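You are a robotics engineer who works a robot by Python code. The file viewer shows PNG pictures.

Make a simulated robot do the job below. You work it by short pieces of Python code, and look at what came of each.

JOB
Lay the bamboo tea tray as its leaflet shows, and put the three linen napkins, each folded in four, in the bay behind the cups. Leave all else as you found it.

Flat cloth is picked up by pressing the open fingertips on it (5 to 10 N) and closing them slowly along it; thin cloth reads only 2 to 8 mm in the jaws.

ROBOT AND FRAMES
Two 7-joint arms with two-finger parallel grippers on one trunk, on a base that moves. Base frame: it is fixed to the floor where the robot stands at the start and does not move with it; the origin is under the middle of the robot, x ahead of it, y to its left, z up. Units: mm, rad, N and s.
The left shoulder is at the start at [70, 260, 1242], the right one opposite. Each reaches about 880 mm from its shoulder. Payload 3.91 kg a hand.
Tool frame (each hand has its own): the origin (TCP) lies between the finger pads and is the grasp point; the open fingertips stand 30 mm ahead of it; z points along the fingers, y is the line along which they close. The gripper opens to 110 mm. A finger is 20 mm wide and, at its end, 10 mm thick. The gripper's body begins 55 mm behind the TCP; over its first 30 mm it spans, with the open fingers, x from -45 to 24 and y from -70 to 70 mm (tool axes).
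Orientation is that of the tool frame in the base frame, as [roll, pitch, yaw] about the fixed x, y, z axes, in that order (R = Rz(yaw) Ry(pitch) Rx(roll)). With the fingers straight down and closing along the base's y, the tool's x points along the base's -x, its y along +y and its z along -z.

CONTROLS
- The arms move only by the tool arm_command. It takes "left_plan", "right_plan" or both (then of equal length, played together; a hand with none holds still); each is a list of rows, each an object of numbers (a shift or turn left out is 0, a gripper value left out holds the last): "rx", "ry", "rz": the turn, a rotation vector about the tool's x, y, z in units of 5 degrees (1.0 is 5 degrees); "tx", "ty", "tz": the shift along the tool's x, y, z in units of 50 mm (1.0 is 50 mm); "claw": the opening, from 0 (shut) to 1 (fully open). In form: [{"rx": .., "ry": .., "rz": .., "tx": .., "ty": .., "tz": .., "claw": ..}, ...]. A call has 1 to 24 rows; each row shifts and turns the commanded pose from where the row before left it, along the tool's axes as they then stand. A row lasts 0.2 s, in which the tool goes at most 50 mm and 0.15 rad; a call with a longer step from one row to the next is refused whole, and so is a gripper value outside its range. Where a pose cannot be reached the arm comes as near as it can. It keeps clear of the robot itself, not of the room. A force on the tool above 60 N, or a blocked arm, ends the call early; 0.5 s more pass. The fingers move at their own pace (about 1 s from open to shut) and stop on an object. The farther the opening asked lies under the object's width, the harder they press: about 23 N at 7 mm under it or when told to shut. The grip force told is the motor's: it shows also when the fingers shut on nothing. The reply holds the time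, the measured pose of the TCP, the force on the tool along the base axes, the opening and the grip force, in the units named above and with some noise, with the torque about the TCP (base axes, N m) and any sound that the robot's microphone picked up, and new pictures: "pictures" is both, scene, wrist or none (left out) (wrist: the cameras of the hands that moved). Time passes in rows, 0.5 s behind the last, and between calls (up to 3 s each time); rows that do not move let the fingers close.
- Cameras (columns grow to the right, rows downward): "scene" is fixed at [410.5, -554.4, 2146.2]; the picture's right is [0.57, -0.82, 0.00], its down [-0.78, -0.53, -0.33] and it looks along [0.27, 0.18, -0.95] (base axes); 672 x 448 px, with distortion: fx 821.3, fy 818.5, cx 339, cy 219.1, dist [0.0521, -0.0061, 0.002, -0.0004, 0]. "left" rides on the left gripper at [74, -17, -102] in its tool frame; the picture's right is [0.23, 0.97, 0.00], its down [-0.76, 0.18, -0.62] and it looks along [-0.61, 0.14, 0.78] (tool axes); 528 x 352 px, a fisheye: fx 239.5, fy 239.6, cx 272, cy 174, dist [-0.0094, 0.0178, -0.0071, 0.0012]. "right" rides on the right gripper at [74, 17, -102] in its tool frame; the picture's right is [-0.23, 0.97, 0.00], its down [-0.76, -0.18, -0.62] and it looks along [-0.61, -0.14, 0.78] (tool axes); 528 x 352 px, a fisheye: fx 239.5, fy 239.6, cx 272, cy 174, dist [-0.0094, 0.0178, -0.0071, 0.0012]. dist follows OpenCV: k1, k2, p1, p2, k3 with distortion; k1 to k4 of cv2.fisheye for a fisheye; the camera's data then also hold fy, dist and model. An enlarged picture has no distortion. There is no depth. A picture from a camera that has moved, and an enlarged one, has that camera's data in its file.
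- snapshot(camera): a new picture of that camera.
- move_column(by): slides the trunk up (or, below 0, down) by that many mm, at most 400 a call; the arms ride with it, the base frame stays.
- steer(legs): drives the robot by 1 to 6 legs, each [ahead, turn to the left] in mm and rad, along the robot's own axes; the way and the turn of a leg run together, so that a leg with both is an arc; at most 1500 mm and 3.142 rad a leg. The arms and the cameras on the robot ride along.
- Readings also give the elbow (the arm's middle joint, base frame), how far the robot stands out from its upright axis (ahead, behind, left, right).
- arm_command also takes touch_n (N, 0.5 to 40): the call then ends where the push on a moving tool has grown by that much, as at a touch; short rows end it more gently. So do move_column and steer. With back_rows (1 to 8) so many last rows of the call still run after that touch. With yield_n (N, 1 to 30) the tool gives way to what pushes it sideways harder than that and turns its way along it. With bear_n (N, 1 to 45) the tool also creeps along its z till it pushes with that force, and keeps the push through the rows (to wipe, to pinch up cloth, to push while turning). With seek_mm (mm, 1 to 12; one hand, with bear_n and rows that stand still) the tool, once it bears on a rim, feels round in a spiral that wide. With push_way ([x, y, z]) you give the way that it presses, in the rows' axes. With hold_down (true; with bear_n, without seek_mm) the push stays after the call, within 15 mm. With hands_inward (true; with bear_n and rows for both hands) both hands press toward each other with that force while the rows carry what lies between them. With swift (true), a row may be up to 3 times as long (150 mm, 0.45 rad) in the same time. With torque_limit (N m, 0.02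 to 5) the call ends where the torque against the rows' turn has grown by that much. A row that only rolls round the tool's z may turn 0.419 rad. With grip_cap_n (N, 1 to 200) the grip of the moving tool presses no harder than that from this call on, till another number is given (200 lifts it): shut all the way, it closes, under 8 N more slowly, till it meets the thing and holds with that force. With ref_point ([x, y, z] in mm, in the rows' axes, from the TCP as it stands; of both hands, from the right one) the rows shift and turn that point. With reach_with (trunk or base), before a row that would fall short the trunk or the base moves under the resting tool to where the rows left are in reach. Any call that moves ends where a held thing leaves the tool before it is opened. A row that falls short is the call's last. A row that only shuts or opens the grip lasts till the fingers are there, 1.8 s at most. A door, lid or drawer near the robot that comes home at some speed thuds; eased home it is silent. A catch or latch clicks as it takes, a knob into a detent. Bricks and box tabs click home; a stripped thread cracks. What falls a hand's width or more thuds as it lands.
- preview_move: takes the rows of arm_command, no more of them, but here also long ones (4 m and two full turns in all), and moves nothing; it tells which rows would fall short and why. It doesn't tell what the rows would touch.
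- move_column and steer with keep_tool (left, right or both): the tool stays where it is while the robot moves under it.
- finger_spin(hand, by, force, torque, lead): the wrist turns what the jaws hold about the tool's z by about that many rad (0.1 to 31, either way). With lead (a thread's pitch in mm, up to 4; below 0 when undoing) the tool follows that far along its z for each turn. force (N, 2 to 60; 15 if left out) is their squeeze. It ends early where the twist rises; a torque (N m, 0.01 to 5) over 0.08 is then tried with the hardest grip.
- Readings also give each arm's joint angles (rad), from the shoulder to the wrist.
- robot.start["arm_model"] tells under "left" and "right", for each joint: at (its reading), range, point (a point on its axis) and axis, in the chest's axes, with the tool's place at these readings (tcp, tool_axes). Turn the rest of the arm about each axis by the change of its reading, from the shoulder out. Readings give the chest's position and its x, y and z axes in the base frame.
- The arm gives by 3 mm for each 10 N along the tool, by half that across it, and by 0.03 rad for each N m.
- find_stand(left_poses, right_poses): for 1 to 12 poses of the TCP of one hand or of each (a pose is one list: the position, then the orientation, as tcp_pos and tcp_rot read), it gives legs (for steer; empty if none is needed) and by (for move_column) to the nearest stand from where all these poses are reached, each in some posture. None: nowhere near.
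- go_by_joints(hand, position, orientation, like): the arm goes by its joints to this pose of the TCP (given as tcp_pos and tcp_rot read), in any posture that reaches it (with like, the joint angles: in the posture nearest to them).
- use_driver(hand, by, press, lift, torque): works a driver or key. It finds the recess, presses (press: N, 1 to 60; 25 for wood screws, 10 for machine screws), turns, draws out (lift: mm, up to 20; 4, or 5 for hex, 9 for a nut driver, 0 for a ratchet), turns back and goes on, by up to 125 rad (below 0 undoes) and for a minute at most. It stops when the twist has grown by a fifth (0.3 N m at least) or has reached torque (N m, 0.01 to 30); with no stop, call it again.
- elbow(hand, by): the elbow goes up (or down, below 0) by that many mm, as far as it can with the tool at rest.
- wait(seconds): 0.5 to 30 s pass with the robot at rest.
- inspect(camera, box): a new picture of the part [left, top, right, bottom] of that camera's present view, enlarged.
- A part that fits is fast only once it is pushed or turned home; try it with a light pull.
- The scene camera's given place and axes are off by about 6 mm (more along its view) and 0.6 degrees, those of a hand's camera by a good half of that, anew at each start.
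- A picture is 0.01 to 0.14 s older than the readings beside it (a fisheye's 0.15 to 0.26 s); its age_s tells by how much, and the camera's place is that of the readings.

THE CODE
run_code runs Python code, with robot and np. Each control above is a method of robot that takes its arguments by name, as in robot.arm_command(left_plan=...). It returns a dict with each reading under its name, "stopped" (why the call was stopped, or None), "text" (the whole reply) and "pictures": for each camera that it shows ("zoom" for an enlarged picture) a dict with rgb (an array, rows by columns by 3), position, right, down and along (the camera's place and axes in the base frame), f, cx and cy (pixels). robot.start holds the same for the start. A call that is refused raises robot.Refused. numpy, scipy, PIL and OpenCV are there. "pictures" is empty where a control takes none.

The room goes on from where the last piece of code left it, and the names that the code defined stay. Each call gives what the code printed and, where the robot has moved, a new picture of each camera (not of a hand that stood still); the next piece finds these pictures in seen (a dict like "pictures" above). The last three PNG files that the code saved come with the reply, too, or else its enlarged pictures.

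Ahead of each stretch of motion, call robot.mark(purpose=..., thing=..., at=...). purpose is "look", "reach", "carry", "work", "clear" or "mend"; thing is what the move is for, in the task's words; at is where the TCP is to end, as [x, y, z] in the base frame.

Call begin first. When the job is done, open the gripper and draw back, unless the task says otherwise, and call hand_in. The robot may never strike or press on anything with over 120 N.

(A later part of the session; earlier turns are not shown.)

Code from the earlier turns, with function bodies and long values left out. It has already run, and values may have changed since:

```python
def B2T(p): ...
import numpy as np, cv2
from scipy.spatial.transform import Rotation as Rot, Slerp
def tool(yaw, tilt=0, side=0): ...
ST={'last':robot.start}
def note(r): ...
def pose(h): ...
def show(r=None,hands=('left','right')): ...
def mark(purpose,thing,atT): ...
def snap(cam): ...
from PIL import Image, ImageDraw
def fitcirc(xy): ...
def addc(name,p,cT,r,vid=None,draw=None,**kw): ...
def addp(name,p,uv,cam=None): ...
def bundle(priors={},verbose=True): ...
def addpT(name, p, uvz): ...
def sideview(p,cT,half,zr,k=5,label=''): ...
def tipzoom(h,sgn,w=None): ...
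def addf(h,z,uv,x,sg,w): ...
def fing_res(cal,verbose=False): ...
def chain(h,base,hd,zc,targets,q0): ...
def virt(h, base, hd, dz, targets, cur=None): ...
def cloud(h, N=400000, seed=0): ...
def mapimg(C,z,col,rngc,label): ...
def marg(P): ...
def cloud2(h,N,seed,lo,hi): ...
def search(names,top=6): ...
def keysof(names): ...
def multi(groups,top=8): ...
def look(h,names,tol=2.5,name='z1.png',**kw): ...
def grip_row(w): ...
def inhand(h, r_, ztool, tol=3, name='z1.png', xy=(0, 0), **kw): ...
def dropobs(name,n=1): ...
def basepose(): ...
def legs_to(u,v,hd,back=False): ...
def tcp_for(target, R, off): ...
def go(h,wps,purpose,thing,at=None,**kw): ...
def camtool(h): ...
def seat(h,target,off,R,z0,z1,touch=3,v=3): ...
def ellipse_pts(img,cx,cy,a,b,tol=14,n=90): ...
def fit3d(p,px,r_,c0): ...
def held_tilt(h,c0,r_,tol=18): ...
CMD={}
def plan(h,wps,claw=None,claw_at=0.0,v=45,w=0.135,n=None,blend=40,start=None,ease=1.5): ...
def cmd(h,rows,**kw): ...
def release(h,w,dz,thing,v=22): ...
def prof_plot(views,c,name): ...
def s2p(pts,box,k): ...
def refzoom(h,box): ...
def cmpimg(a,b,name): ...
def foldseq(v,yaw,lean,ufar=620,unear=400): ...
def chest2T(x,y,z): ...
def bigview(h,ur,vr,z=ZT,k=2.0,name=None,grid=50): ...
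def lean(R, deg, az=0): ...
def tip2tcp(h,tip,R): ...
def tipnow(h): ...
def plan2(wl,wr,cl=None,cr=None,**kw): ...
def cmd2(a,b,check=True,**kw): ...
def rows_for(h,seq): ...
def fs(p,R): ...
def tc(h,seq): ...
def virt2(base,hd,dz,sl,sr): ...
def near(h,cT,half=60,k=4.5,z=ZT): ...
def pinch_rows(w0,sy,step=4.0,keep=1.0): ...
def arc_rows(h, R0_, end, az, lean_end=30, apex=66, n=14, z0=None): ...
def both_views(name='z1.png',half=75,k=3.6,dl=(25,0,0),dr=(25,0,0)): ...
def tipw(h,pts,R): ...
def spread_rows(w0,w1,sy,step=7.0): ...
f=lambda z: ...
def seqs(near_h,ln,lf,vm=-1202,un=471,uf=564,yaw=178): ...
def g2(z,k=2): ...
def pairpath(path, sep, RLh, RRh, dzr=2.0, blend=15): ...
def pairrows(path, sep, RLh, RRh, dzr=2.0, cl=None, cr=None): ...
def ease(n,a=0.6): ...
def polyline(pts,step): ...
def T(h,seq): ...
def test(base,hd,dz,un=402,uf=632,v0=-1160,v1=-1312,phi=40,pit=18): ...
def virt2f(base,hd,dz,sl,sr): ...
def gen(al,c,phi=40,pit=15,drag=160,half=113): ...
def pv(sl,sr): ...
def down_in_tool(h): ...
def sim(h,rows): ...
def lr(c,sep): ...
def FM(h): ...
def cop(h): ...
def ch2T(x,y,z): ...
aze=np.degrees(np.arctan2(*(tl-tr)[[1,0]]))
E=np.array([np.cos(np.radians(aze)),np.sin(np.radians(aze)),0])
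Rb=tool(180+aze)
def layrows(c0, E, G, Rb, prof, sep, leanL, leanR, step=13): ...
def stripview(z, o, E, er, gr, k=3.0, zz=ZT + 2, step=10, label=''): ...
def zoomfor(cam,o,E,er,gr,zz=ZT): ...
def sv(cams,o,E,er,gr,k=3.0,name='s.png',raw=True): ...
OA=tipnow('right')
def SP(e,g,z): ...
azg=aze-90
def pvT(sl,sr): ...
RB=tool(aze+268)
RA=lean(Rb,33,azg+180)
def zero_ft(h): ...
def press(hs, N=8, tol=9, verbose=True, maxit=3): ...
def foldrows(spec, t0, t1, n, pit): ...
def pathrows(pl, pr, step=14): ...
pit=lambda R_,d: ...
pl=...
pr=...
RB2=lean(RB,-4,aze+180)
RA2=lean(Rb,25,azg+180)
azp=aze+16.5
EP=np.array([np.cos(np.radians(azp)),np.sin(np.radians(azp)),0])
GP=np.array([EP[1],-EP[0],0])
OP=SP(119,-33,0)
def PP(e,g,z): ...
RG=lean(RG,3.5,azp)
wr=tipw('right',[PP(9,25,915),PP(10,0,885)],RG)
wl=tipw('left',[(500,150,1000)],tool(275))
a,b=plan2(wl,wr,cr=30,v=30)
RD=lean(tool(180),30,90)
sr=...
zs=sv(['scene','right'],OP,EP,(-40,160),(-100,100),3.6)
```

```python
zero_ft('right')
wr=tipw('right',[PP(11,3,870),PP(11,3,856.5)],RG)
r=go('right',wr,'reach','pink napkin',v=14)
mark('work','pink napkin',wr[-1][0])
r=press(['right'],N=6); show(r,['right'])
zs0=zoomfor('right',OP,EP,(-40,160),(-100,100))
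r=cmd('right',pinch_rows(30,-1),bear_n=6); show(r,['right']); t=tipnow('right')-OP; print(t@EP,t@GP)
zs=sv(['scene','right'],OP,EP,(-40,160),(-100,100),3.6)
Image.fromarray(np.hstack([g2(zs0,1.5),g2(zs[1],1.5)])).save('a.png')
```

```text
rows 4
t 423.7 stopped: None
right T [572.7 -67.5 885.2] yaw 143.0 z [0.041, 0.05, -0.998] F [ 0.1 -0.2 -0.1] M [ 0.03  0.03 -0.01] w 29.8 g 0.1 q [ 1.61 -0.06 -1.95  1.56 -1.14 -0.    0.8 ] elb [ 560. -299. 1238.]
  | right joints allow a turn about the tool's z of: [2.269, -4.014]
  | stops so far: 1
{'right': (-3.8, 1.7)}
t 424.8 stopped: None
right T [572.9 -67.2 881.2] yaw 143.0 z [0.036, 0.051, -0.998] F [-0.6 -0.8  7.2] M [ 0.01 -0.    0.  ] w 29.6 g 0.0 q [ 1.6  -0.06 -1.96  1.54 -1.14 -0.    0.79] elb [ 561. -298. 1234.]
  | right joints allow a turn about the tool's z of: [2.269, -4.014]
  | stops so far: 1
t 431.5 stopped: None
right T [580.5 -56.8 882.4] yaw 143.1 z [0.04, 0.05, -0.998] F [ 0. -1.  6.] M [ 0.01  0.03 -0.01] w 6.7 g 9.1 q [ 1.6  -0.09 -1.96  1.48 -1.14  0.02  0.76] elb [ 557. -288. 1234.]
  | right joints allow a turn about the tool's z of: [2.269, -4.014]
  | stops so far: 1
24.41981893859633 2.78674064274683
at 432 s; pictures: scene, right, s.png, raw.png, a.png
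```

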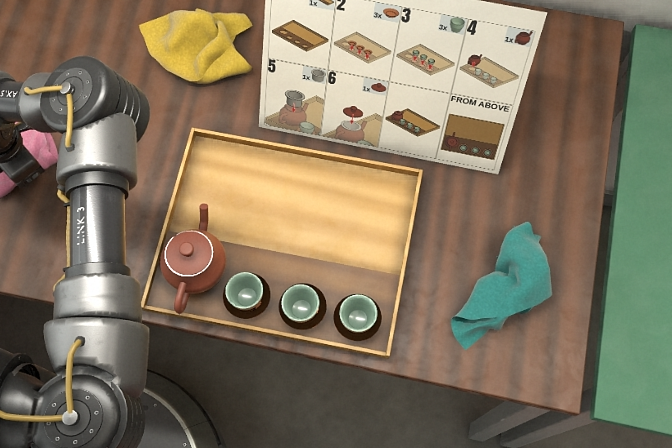

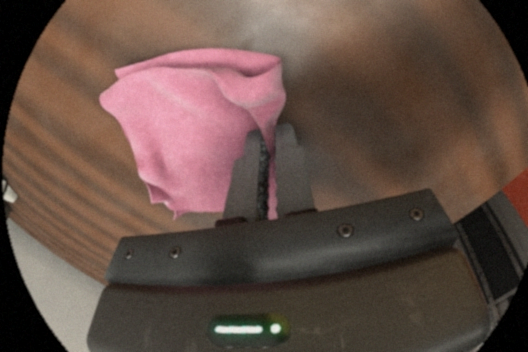

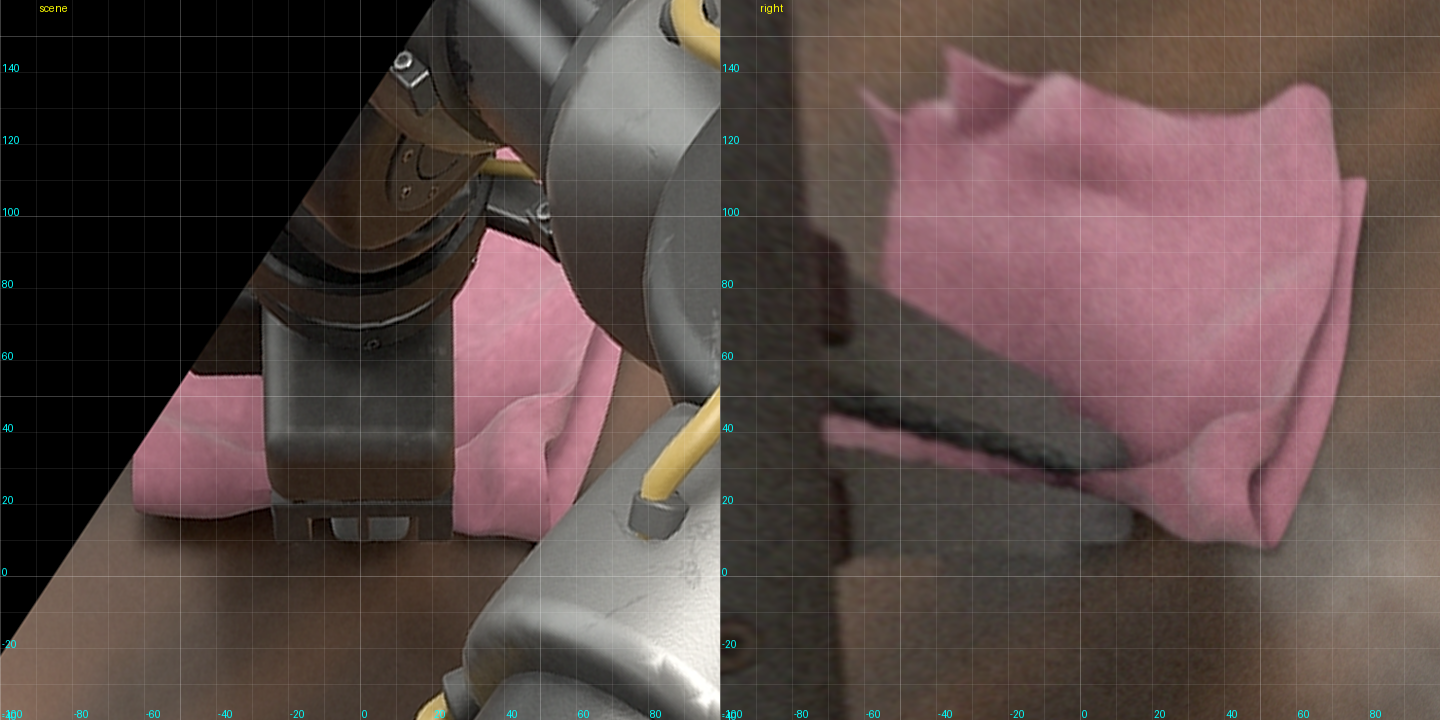

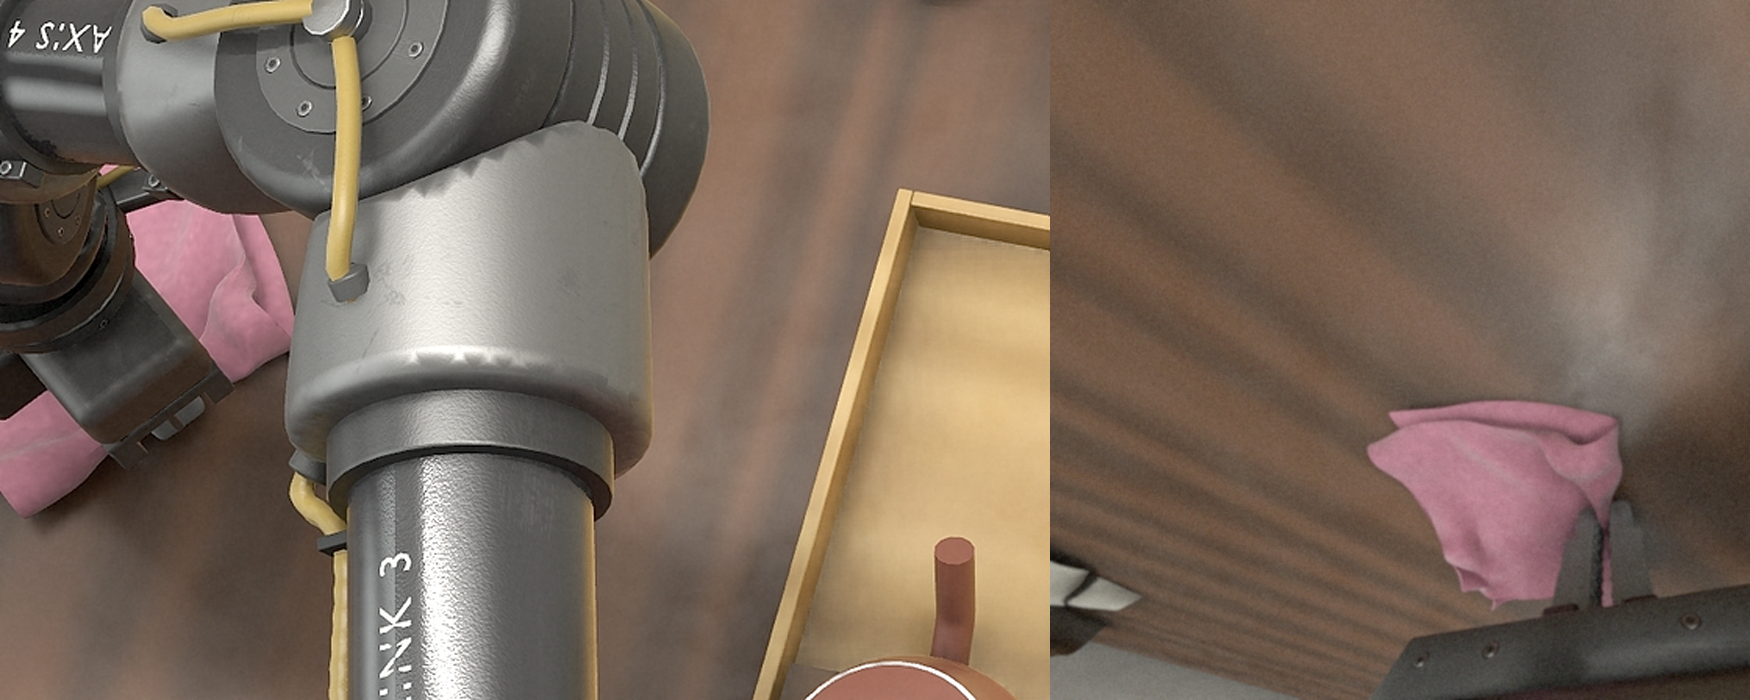

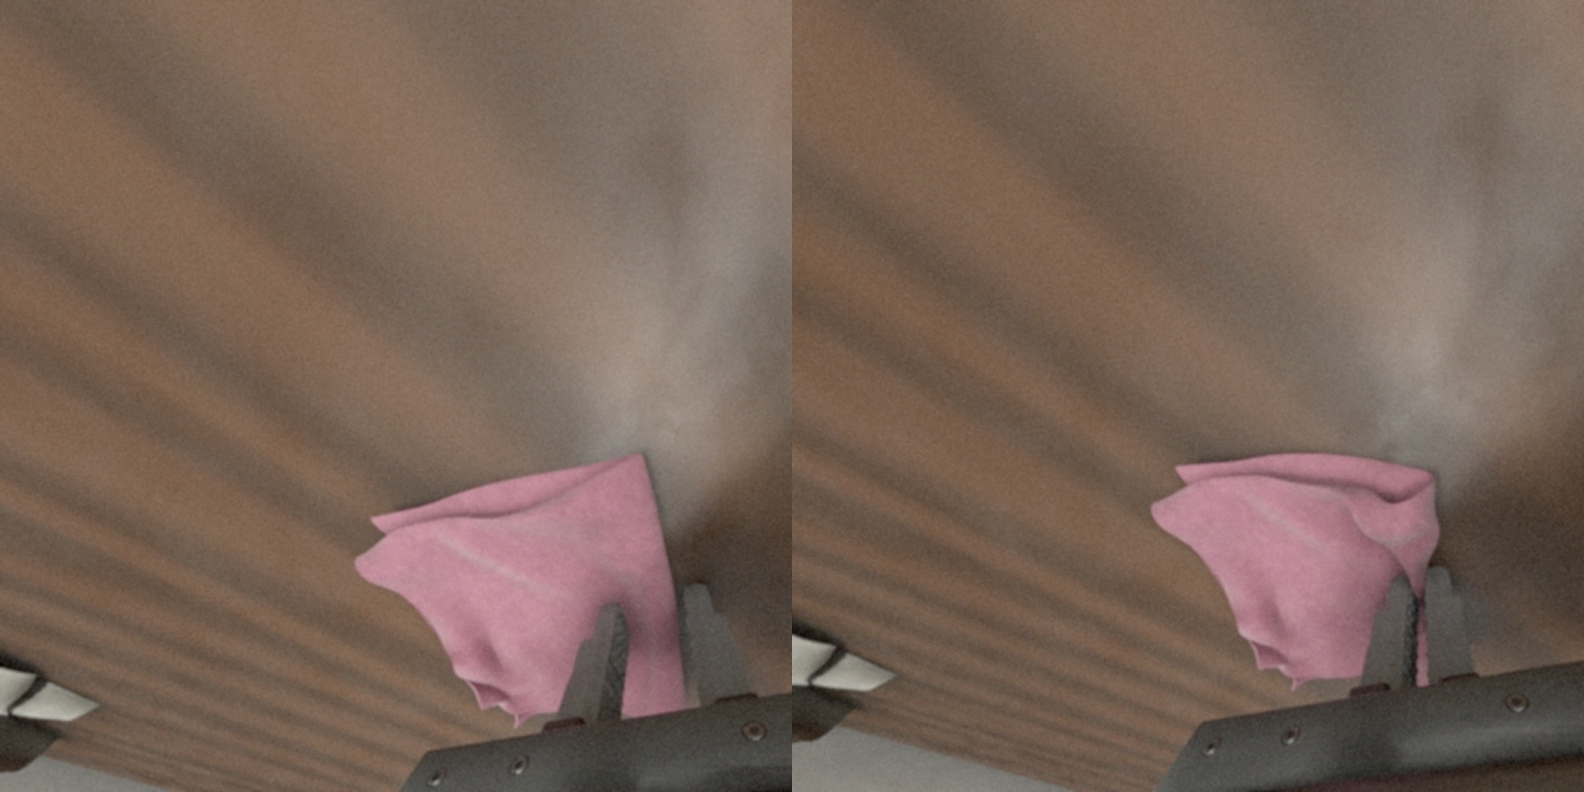

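```python
def RDy(yaw,ln): return lean(tool(yaw),ln,yaw-90)
t0_=tipnow('right')
pts=[(t0_+[-3,-6,12],RDy(145,12)),((592,-110,870),RDy(168,26)),((626,-185,874),RDy(186,30)),((636,-262,892),RDy(181,30))]
wr=[(tip2tcp('right',p,R),R,20) for p,R in pts]
r=go('right',wr,'carry','pink napkin',v=16,tail=[{}])
EV=np.array([0,1.,0])
zs=sv(['scene','right'],tipnow('right'),EV,(-70,160),(-110,110),3.2)
```

```text
rows 18
t 435.4 stopped: None
right T [ 637.3 -278.1  914.8] yaw -179.1 z [-0.012, 0.5, -0.866] F [ 0.3 -0.   0.9] M [-0.06  0.06 -0.02] w 4.3 g 22.8 q [ 1.64  0.74 -2.03  1.79 -0.68  0.18 -0.4 ] elb [ 515. -590. 1242.]
  | right joints allow a turn about the tool's z of: [3.491, -2.618]
  | stops so far: 1
at 435 s; pictures: scene, right, s.png, raw.png
```

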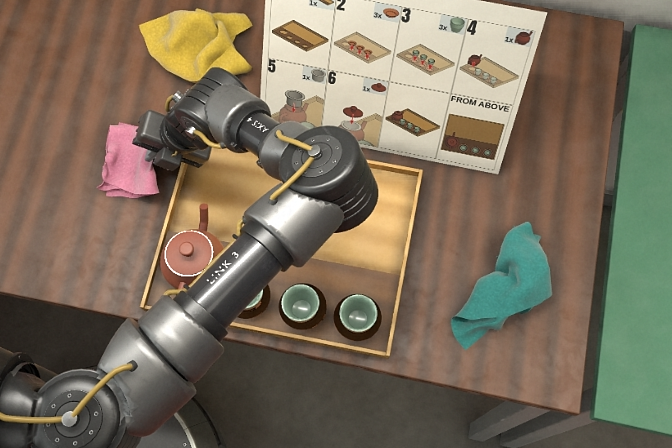

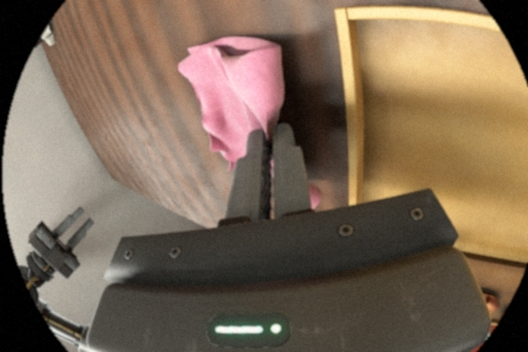

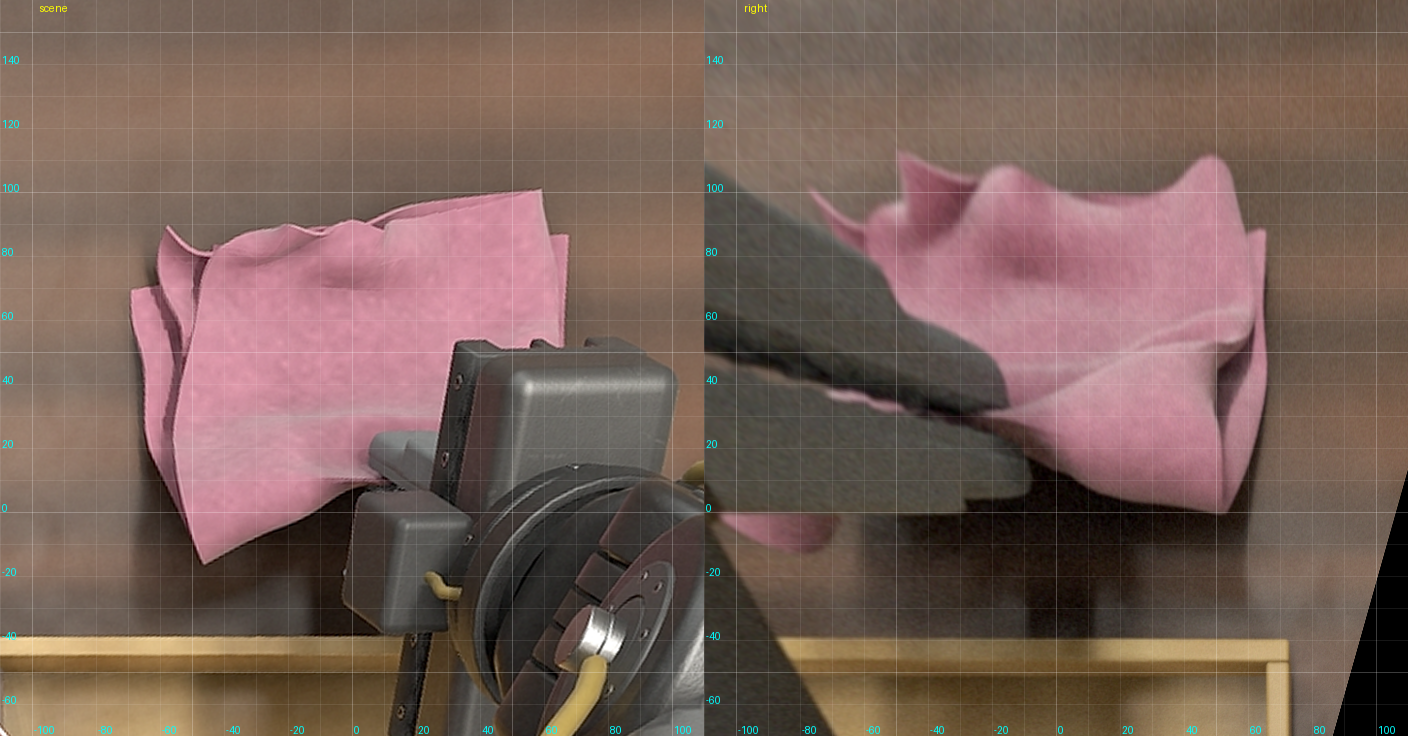

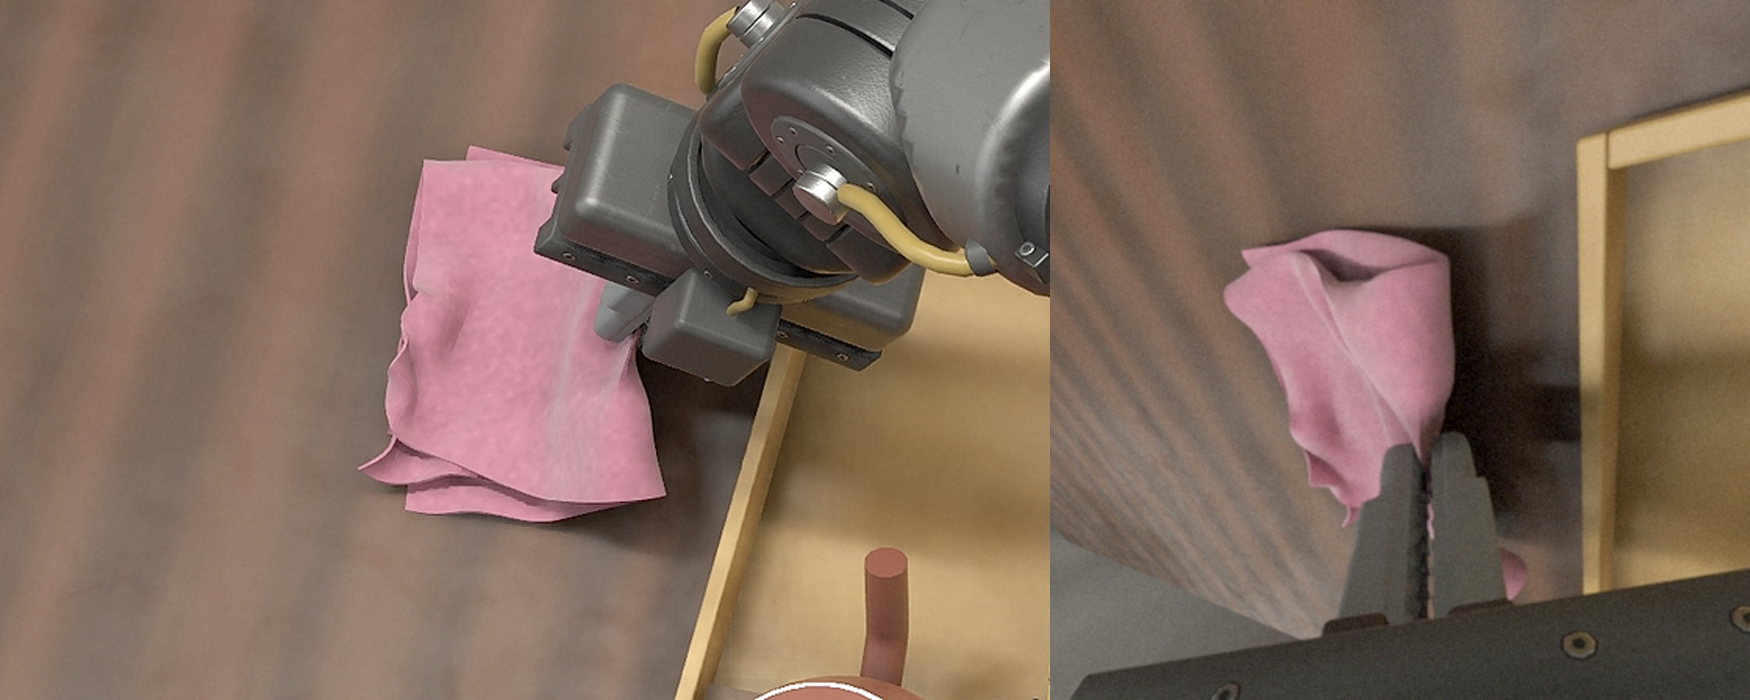

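```python
RD=RDy(180,30)
wr=[(tip2tcp('right',p,RD),RD,25) for p in ((633,-305,900),(632,-385,898),(628,-470,882),(624,-660,875))]
r=go('right',wr,'carry','pink napkin',v=22,tail=[{}])
zs=sv(['scene','right'],tipnow('right'),EV,(-70,160),(-110,110),3.2); print(tipnow('right'))
```

```text
rows 21
t 439.9 stopped: None
right T [ 623.7 -676.   899.5] yaw -179.9 z [-0.005, 0.502, -0.865] F [ 0.2 -0.1  1. ] M [-0.06  0.04 -0.03] w 4.3 g 23.2 q [ 1.68  1.14 -2.23  1.05 -1.04  0.83 -1.46] elb [ 408. -703. 1230.]
  | right joints allow a turn about the tool's z of: [4.712, -1.745]
  | stops so far: 1
[ 623.64 -660.15  874.55]
at 440 s; pictures: scene, right, s.png, raw.png
```

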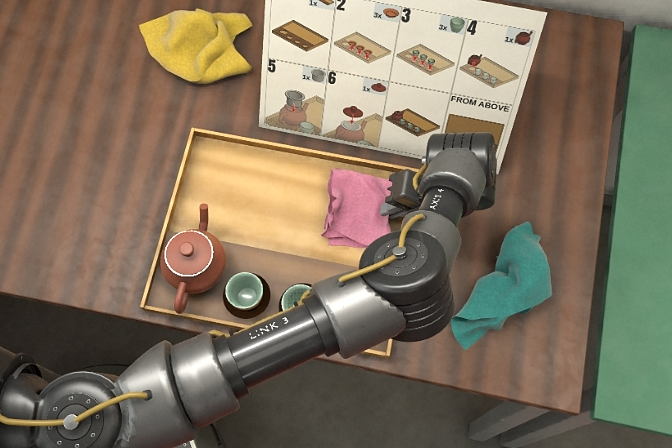

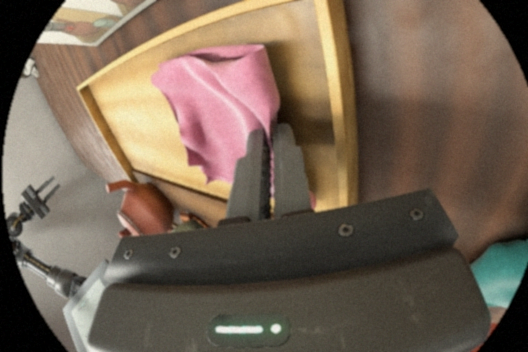

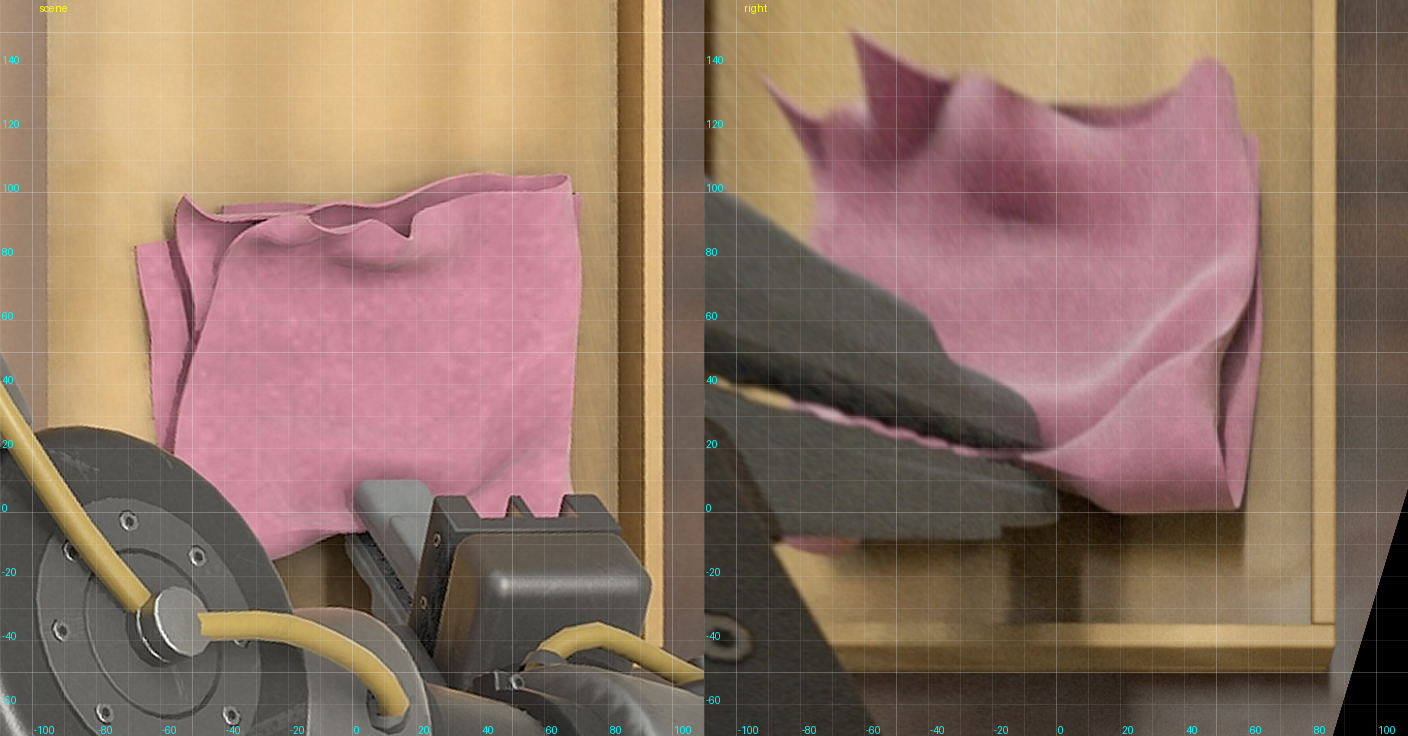

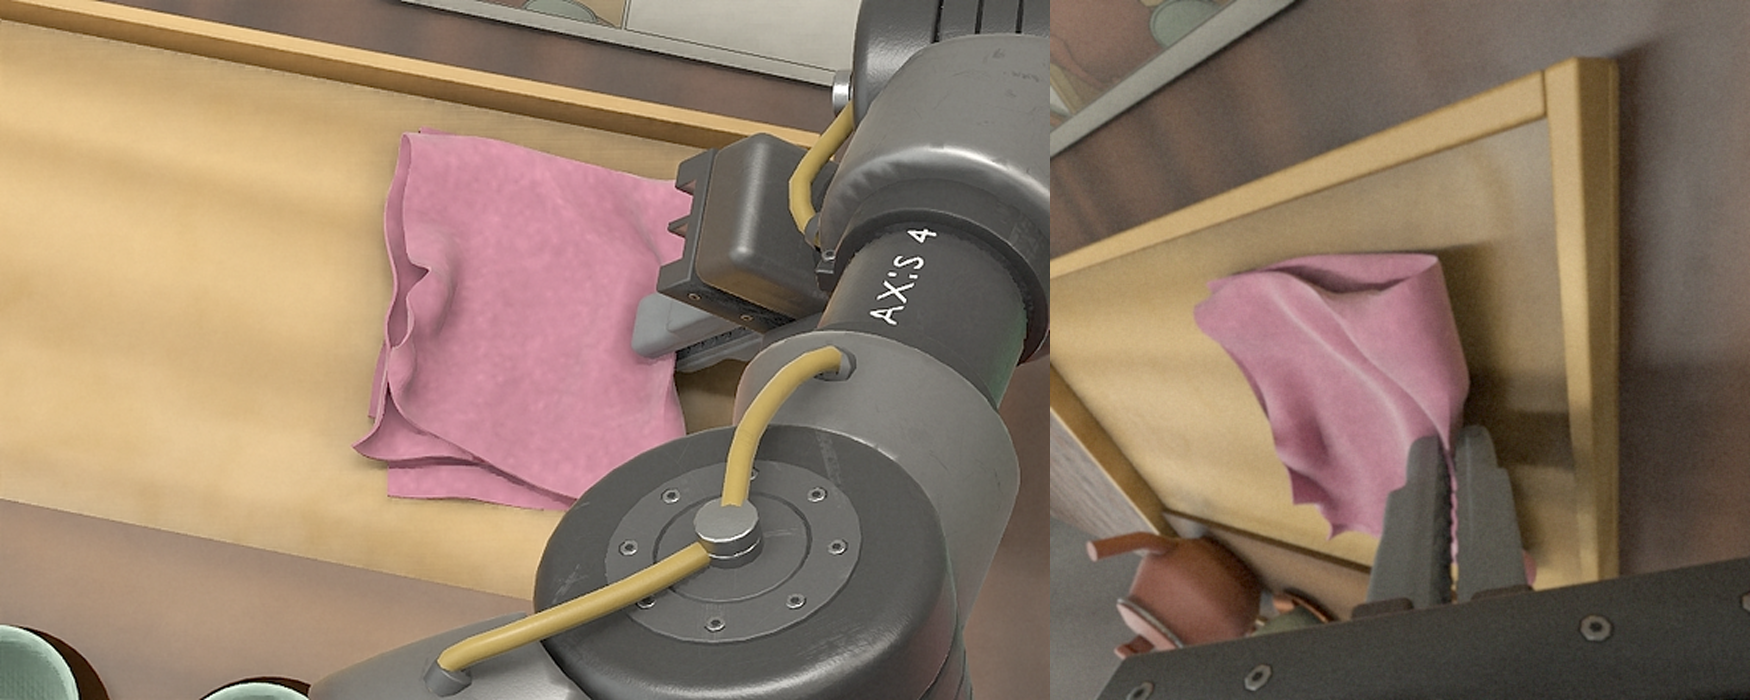

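```python
def letgo_bay(vend,uend=624,z=870,thing=''):
    wr=tipw('right',[(uend,vend,z)],RD)
    rows=plan('right',wr,v=9)
    mark('carry',thing,wr[-1][0]); r=cmd('right',rows)
    p=B2T(pose('right')[0]); end=p-75*B2T(RD[:,2])+[0,6,4]; mark('clear',thing,end)
    rows=spread_rows(4,18,-1,step=14)+[{}]+[dict(tz=-x/50) for x in (8,16,24,27)]+[{}]
    r=cmd('right',rows); show(r,['right']); return r
r=letgo_bay(-677,thing='pink napkin')
zs=sv(['scene','right'],(624,-677),EV,(-50,160),(-110,110),3.2)
```

```text
t 442.9 stopped: None
right T [ 623.5 -724.1  963.7] yaw -179.9 z [-0.001, 0.503, -0.864] F [ 0.1 -0.   0.6] M [-0.04  0.02  0.  ] w 18.4 g 0.0 q [ 1.83  1.05 -2.48  0.79 -1.24  1.08 -1.73] elb [ 431. -684. 1258.]
  | right joints allow a turn about the tool's z of: [4.887, -1.396]
  | stops so far: 1
at 443 s; pictures: scene, right, s.png, raw.png
```

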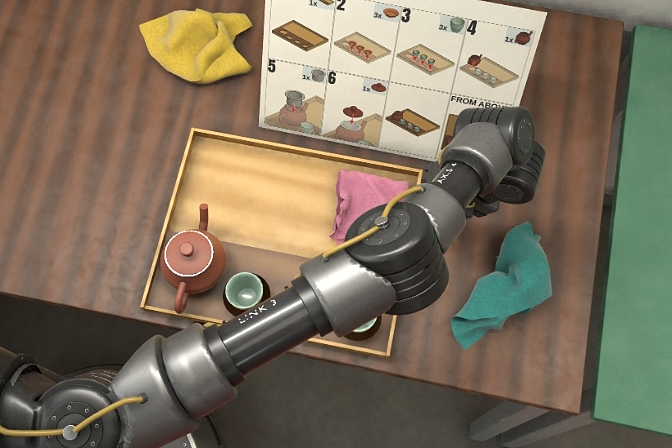

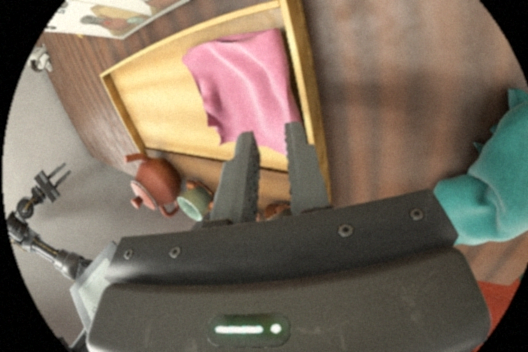

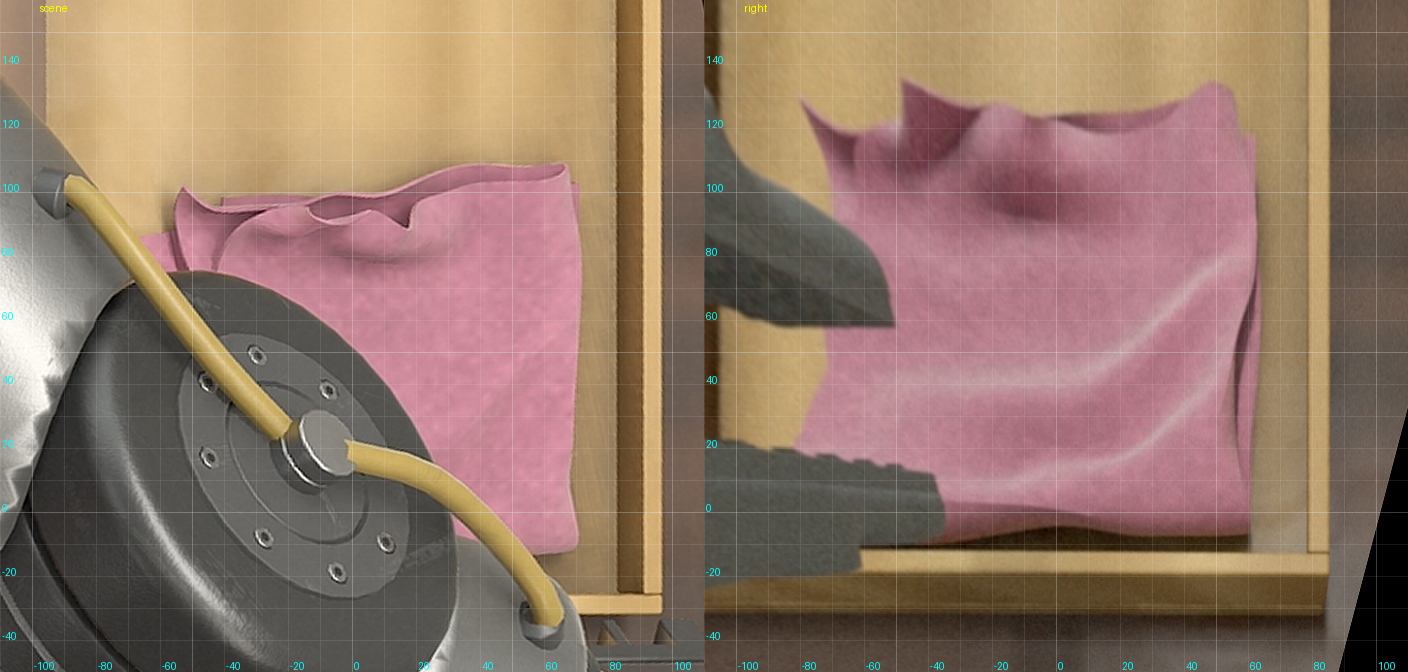

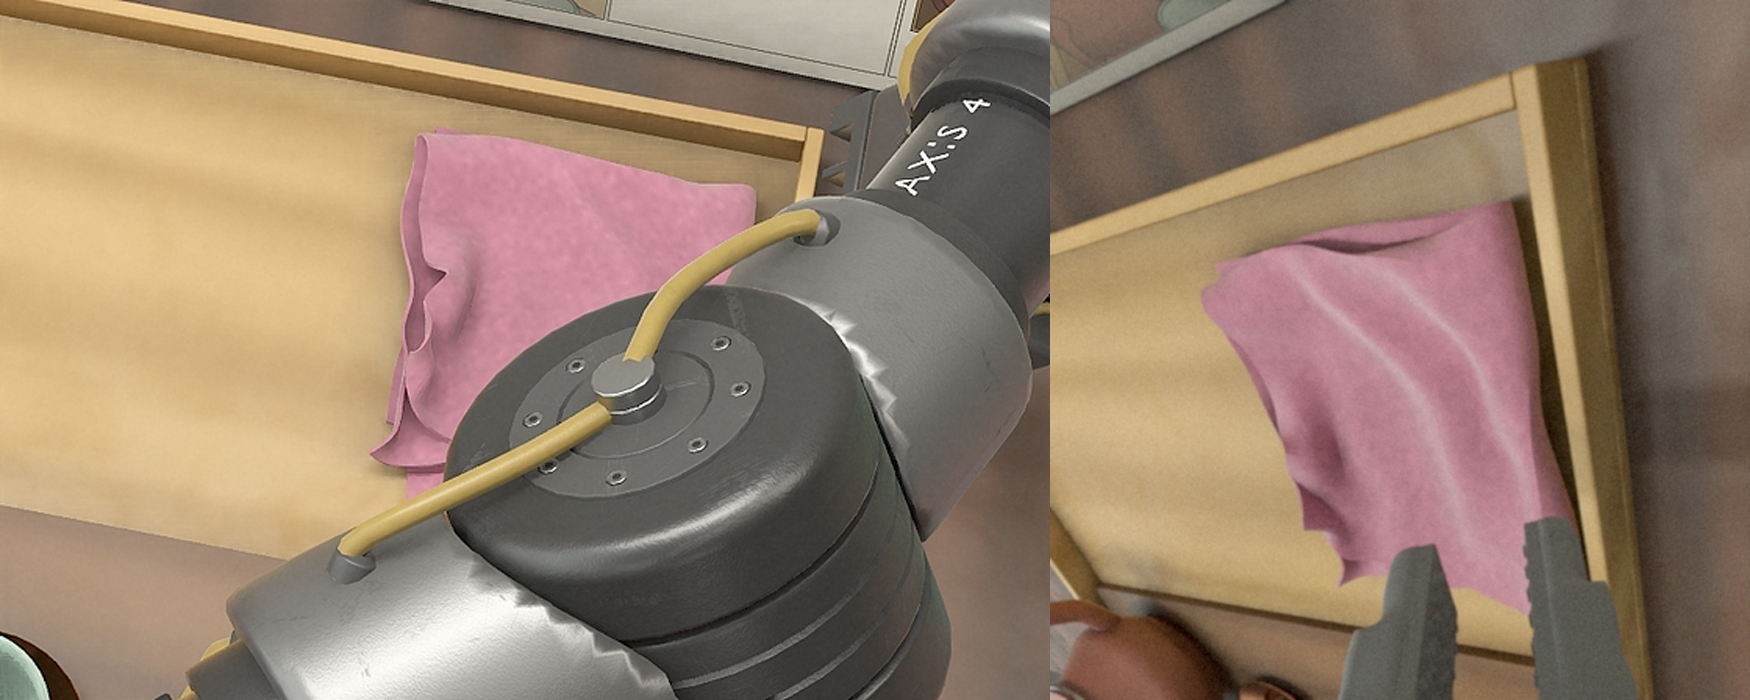

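```python
def travel_pose(thing,at,x=450,z=1040):
    bp,hd=basepose(); R=tool(270+hd); tr=tipnow('right')
    wl=tipw('left',[ch2T(x,118,z)],R)
    wr=[(tip2tcp('right',tr+[-5,25,85],RDy(190,22)),RDy(190,22),40),(tip2tcp('right',ch2T(x,-118,z),R),R)]
    a,b=plan2(wl,wr,cl=44,cr=44,v=42)
    mark('reach',thing,at); print(len(a)); return cmd2(a,b)
r=travel_pose('orange napkin',(507,-1376,882))
sc=dict(snap('scene'),cam='scene'); 
zz=dict(robot.inspect(camera='scene',box=[300,140,440,280])['pictures']['zoom'],cam='scene'); Image.fromarray(g2(zz,1.6)).save('a.png')
```

```text
16
t 446.7 stopped: None
left T [ 526.9   27.8 1069.5] yaw -83.9 z [-0.003, -0.005, -1.0] F [ 0.4  0.2 -0.3] M [-0.02  0.05  0.  ] w 43.7 g 0.1 q [ 2.04  0.31 -1.87  2.04 -1.23  0.34  1.72] elb [ 456.  251. 1395.]
right T [ 554.4 -207.8 1067.9] yaw -83.7 z [-0.003, -0.005, -1.0] F [-0.1 -0.1  0. ] M [ 0.01 -0.01  0.  ] w 44.4 g 0.1 q [ 2.09  0.29 -1.95  2.04 -1.15  0.35 -1.41] elb [ 526. -434. 1411.]
  | left joints allow a turn about the tool's z of: [4.712, -1.222]
  | right joints allow a turn about the tool's z of: [4.363, -1.571]
  | stops so far: 1
at 447 s; pictures: scene, right, left, a.png
```

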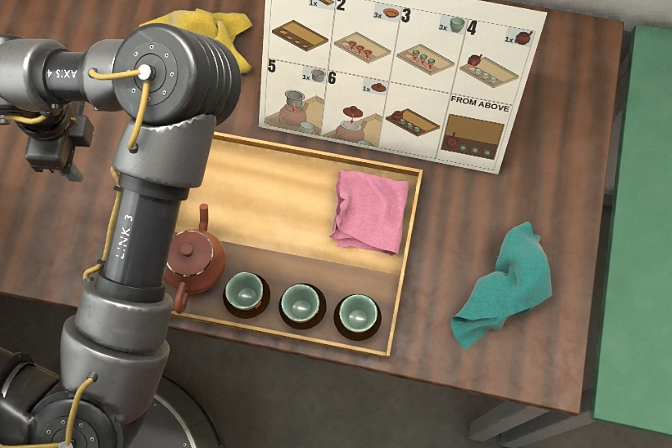

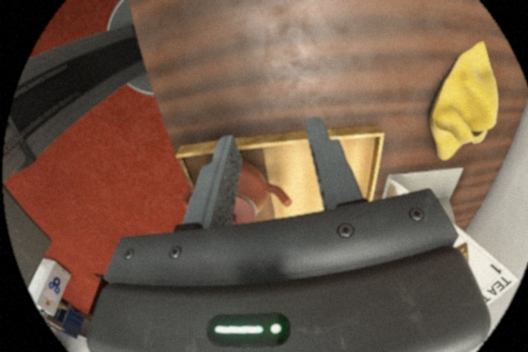

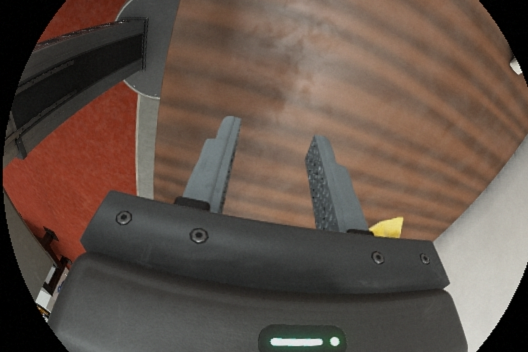

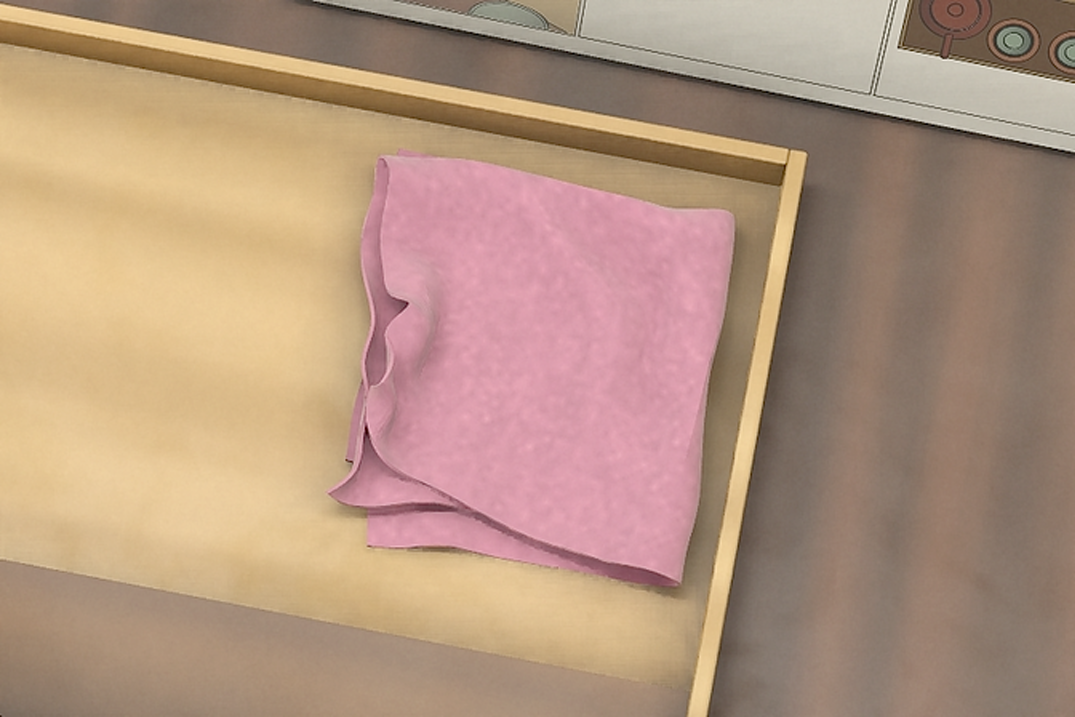

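```python
legs=legs_to(55,-1478,-2.3); print(legs)
r=note(robot.steer(legs=legs)); CMD.clear(); show(r); print(basepose())
EU=np.array([1.,0,0])
zs=sv(['left','right'],(520,-1490),EU,(-160,160),(-160,160),2.4)
```

```text
[[0.0, -1.709700165547294], [1338.9596798951882, 0.0], [0.0, 1.5597736093249768]]
t 461.4 stopped: None
left T [  489.1 -1377.9  1070.1] yaw -92.6 z [-0.006, -0.005, -1.0] F [ 0.2 -0.2 -0.3] M [0.02 0.02 0.  ] w 43.7 g 0.1 q [ 2.04  0.31 -1.86  2.04 -1.24  0.34  1.72] elb [  454. -1146.  1394.]
right T [  478.9 -1615.3  1067.5] yaw -92.9 z [-0.004, -0.003, -1.0] F [0.4 0.2 0.1] M [-0.02  0.07  0.  ] w 44.4 g 0.1 q [ 2.09  0.29 -1.95  2.04 -1.15  0.35 -1.41] elb [  415. -1834.  1410.]
  | stops so far: 1
(array([   35.  , -1474.47,  1235.5 ]), np.float64(-2.8446254006338925))
at 461 s; pictures: scene, right, left, s.png, raw.png
```

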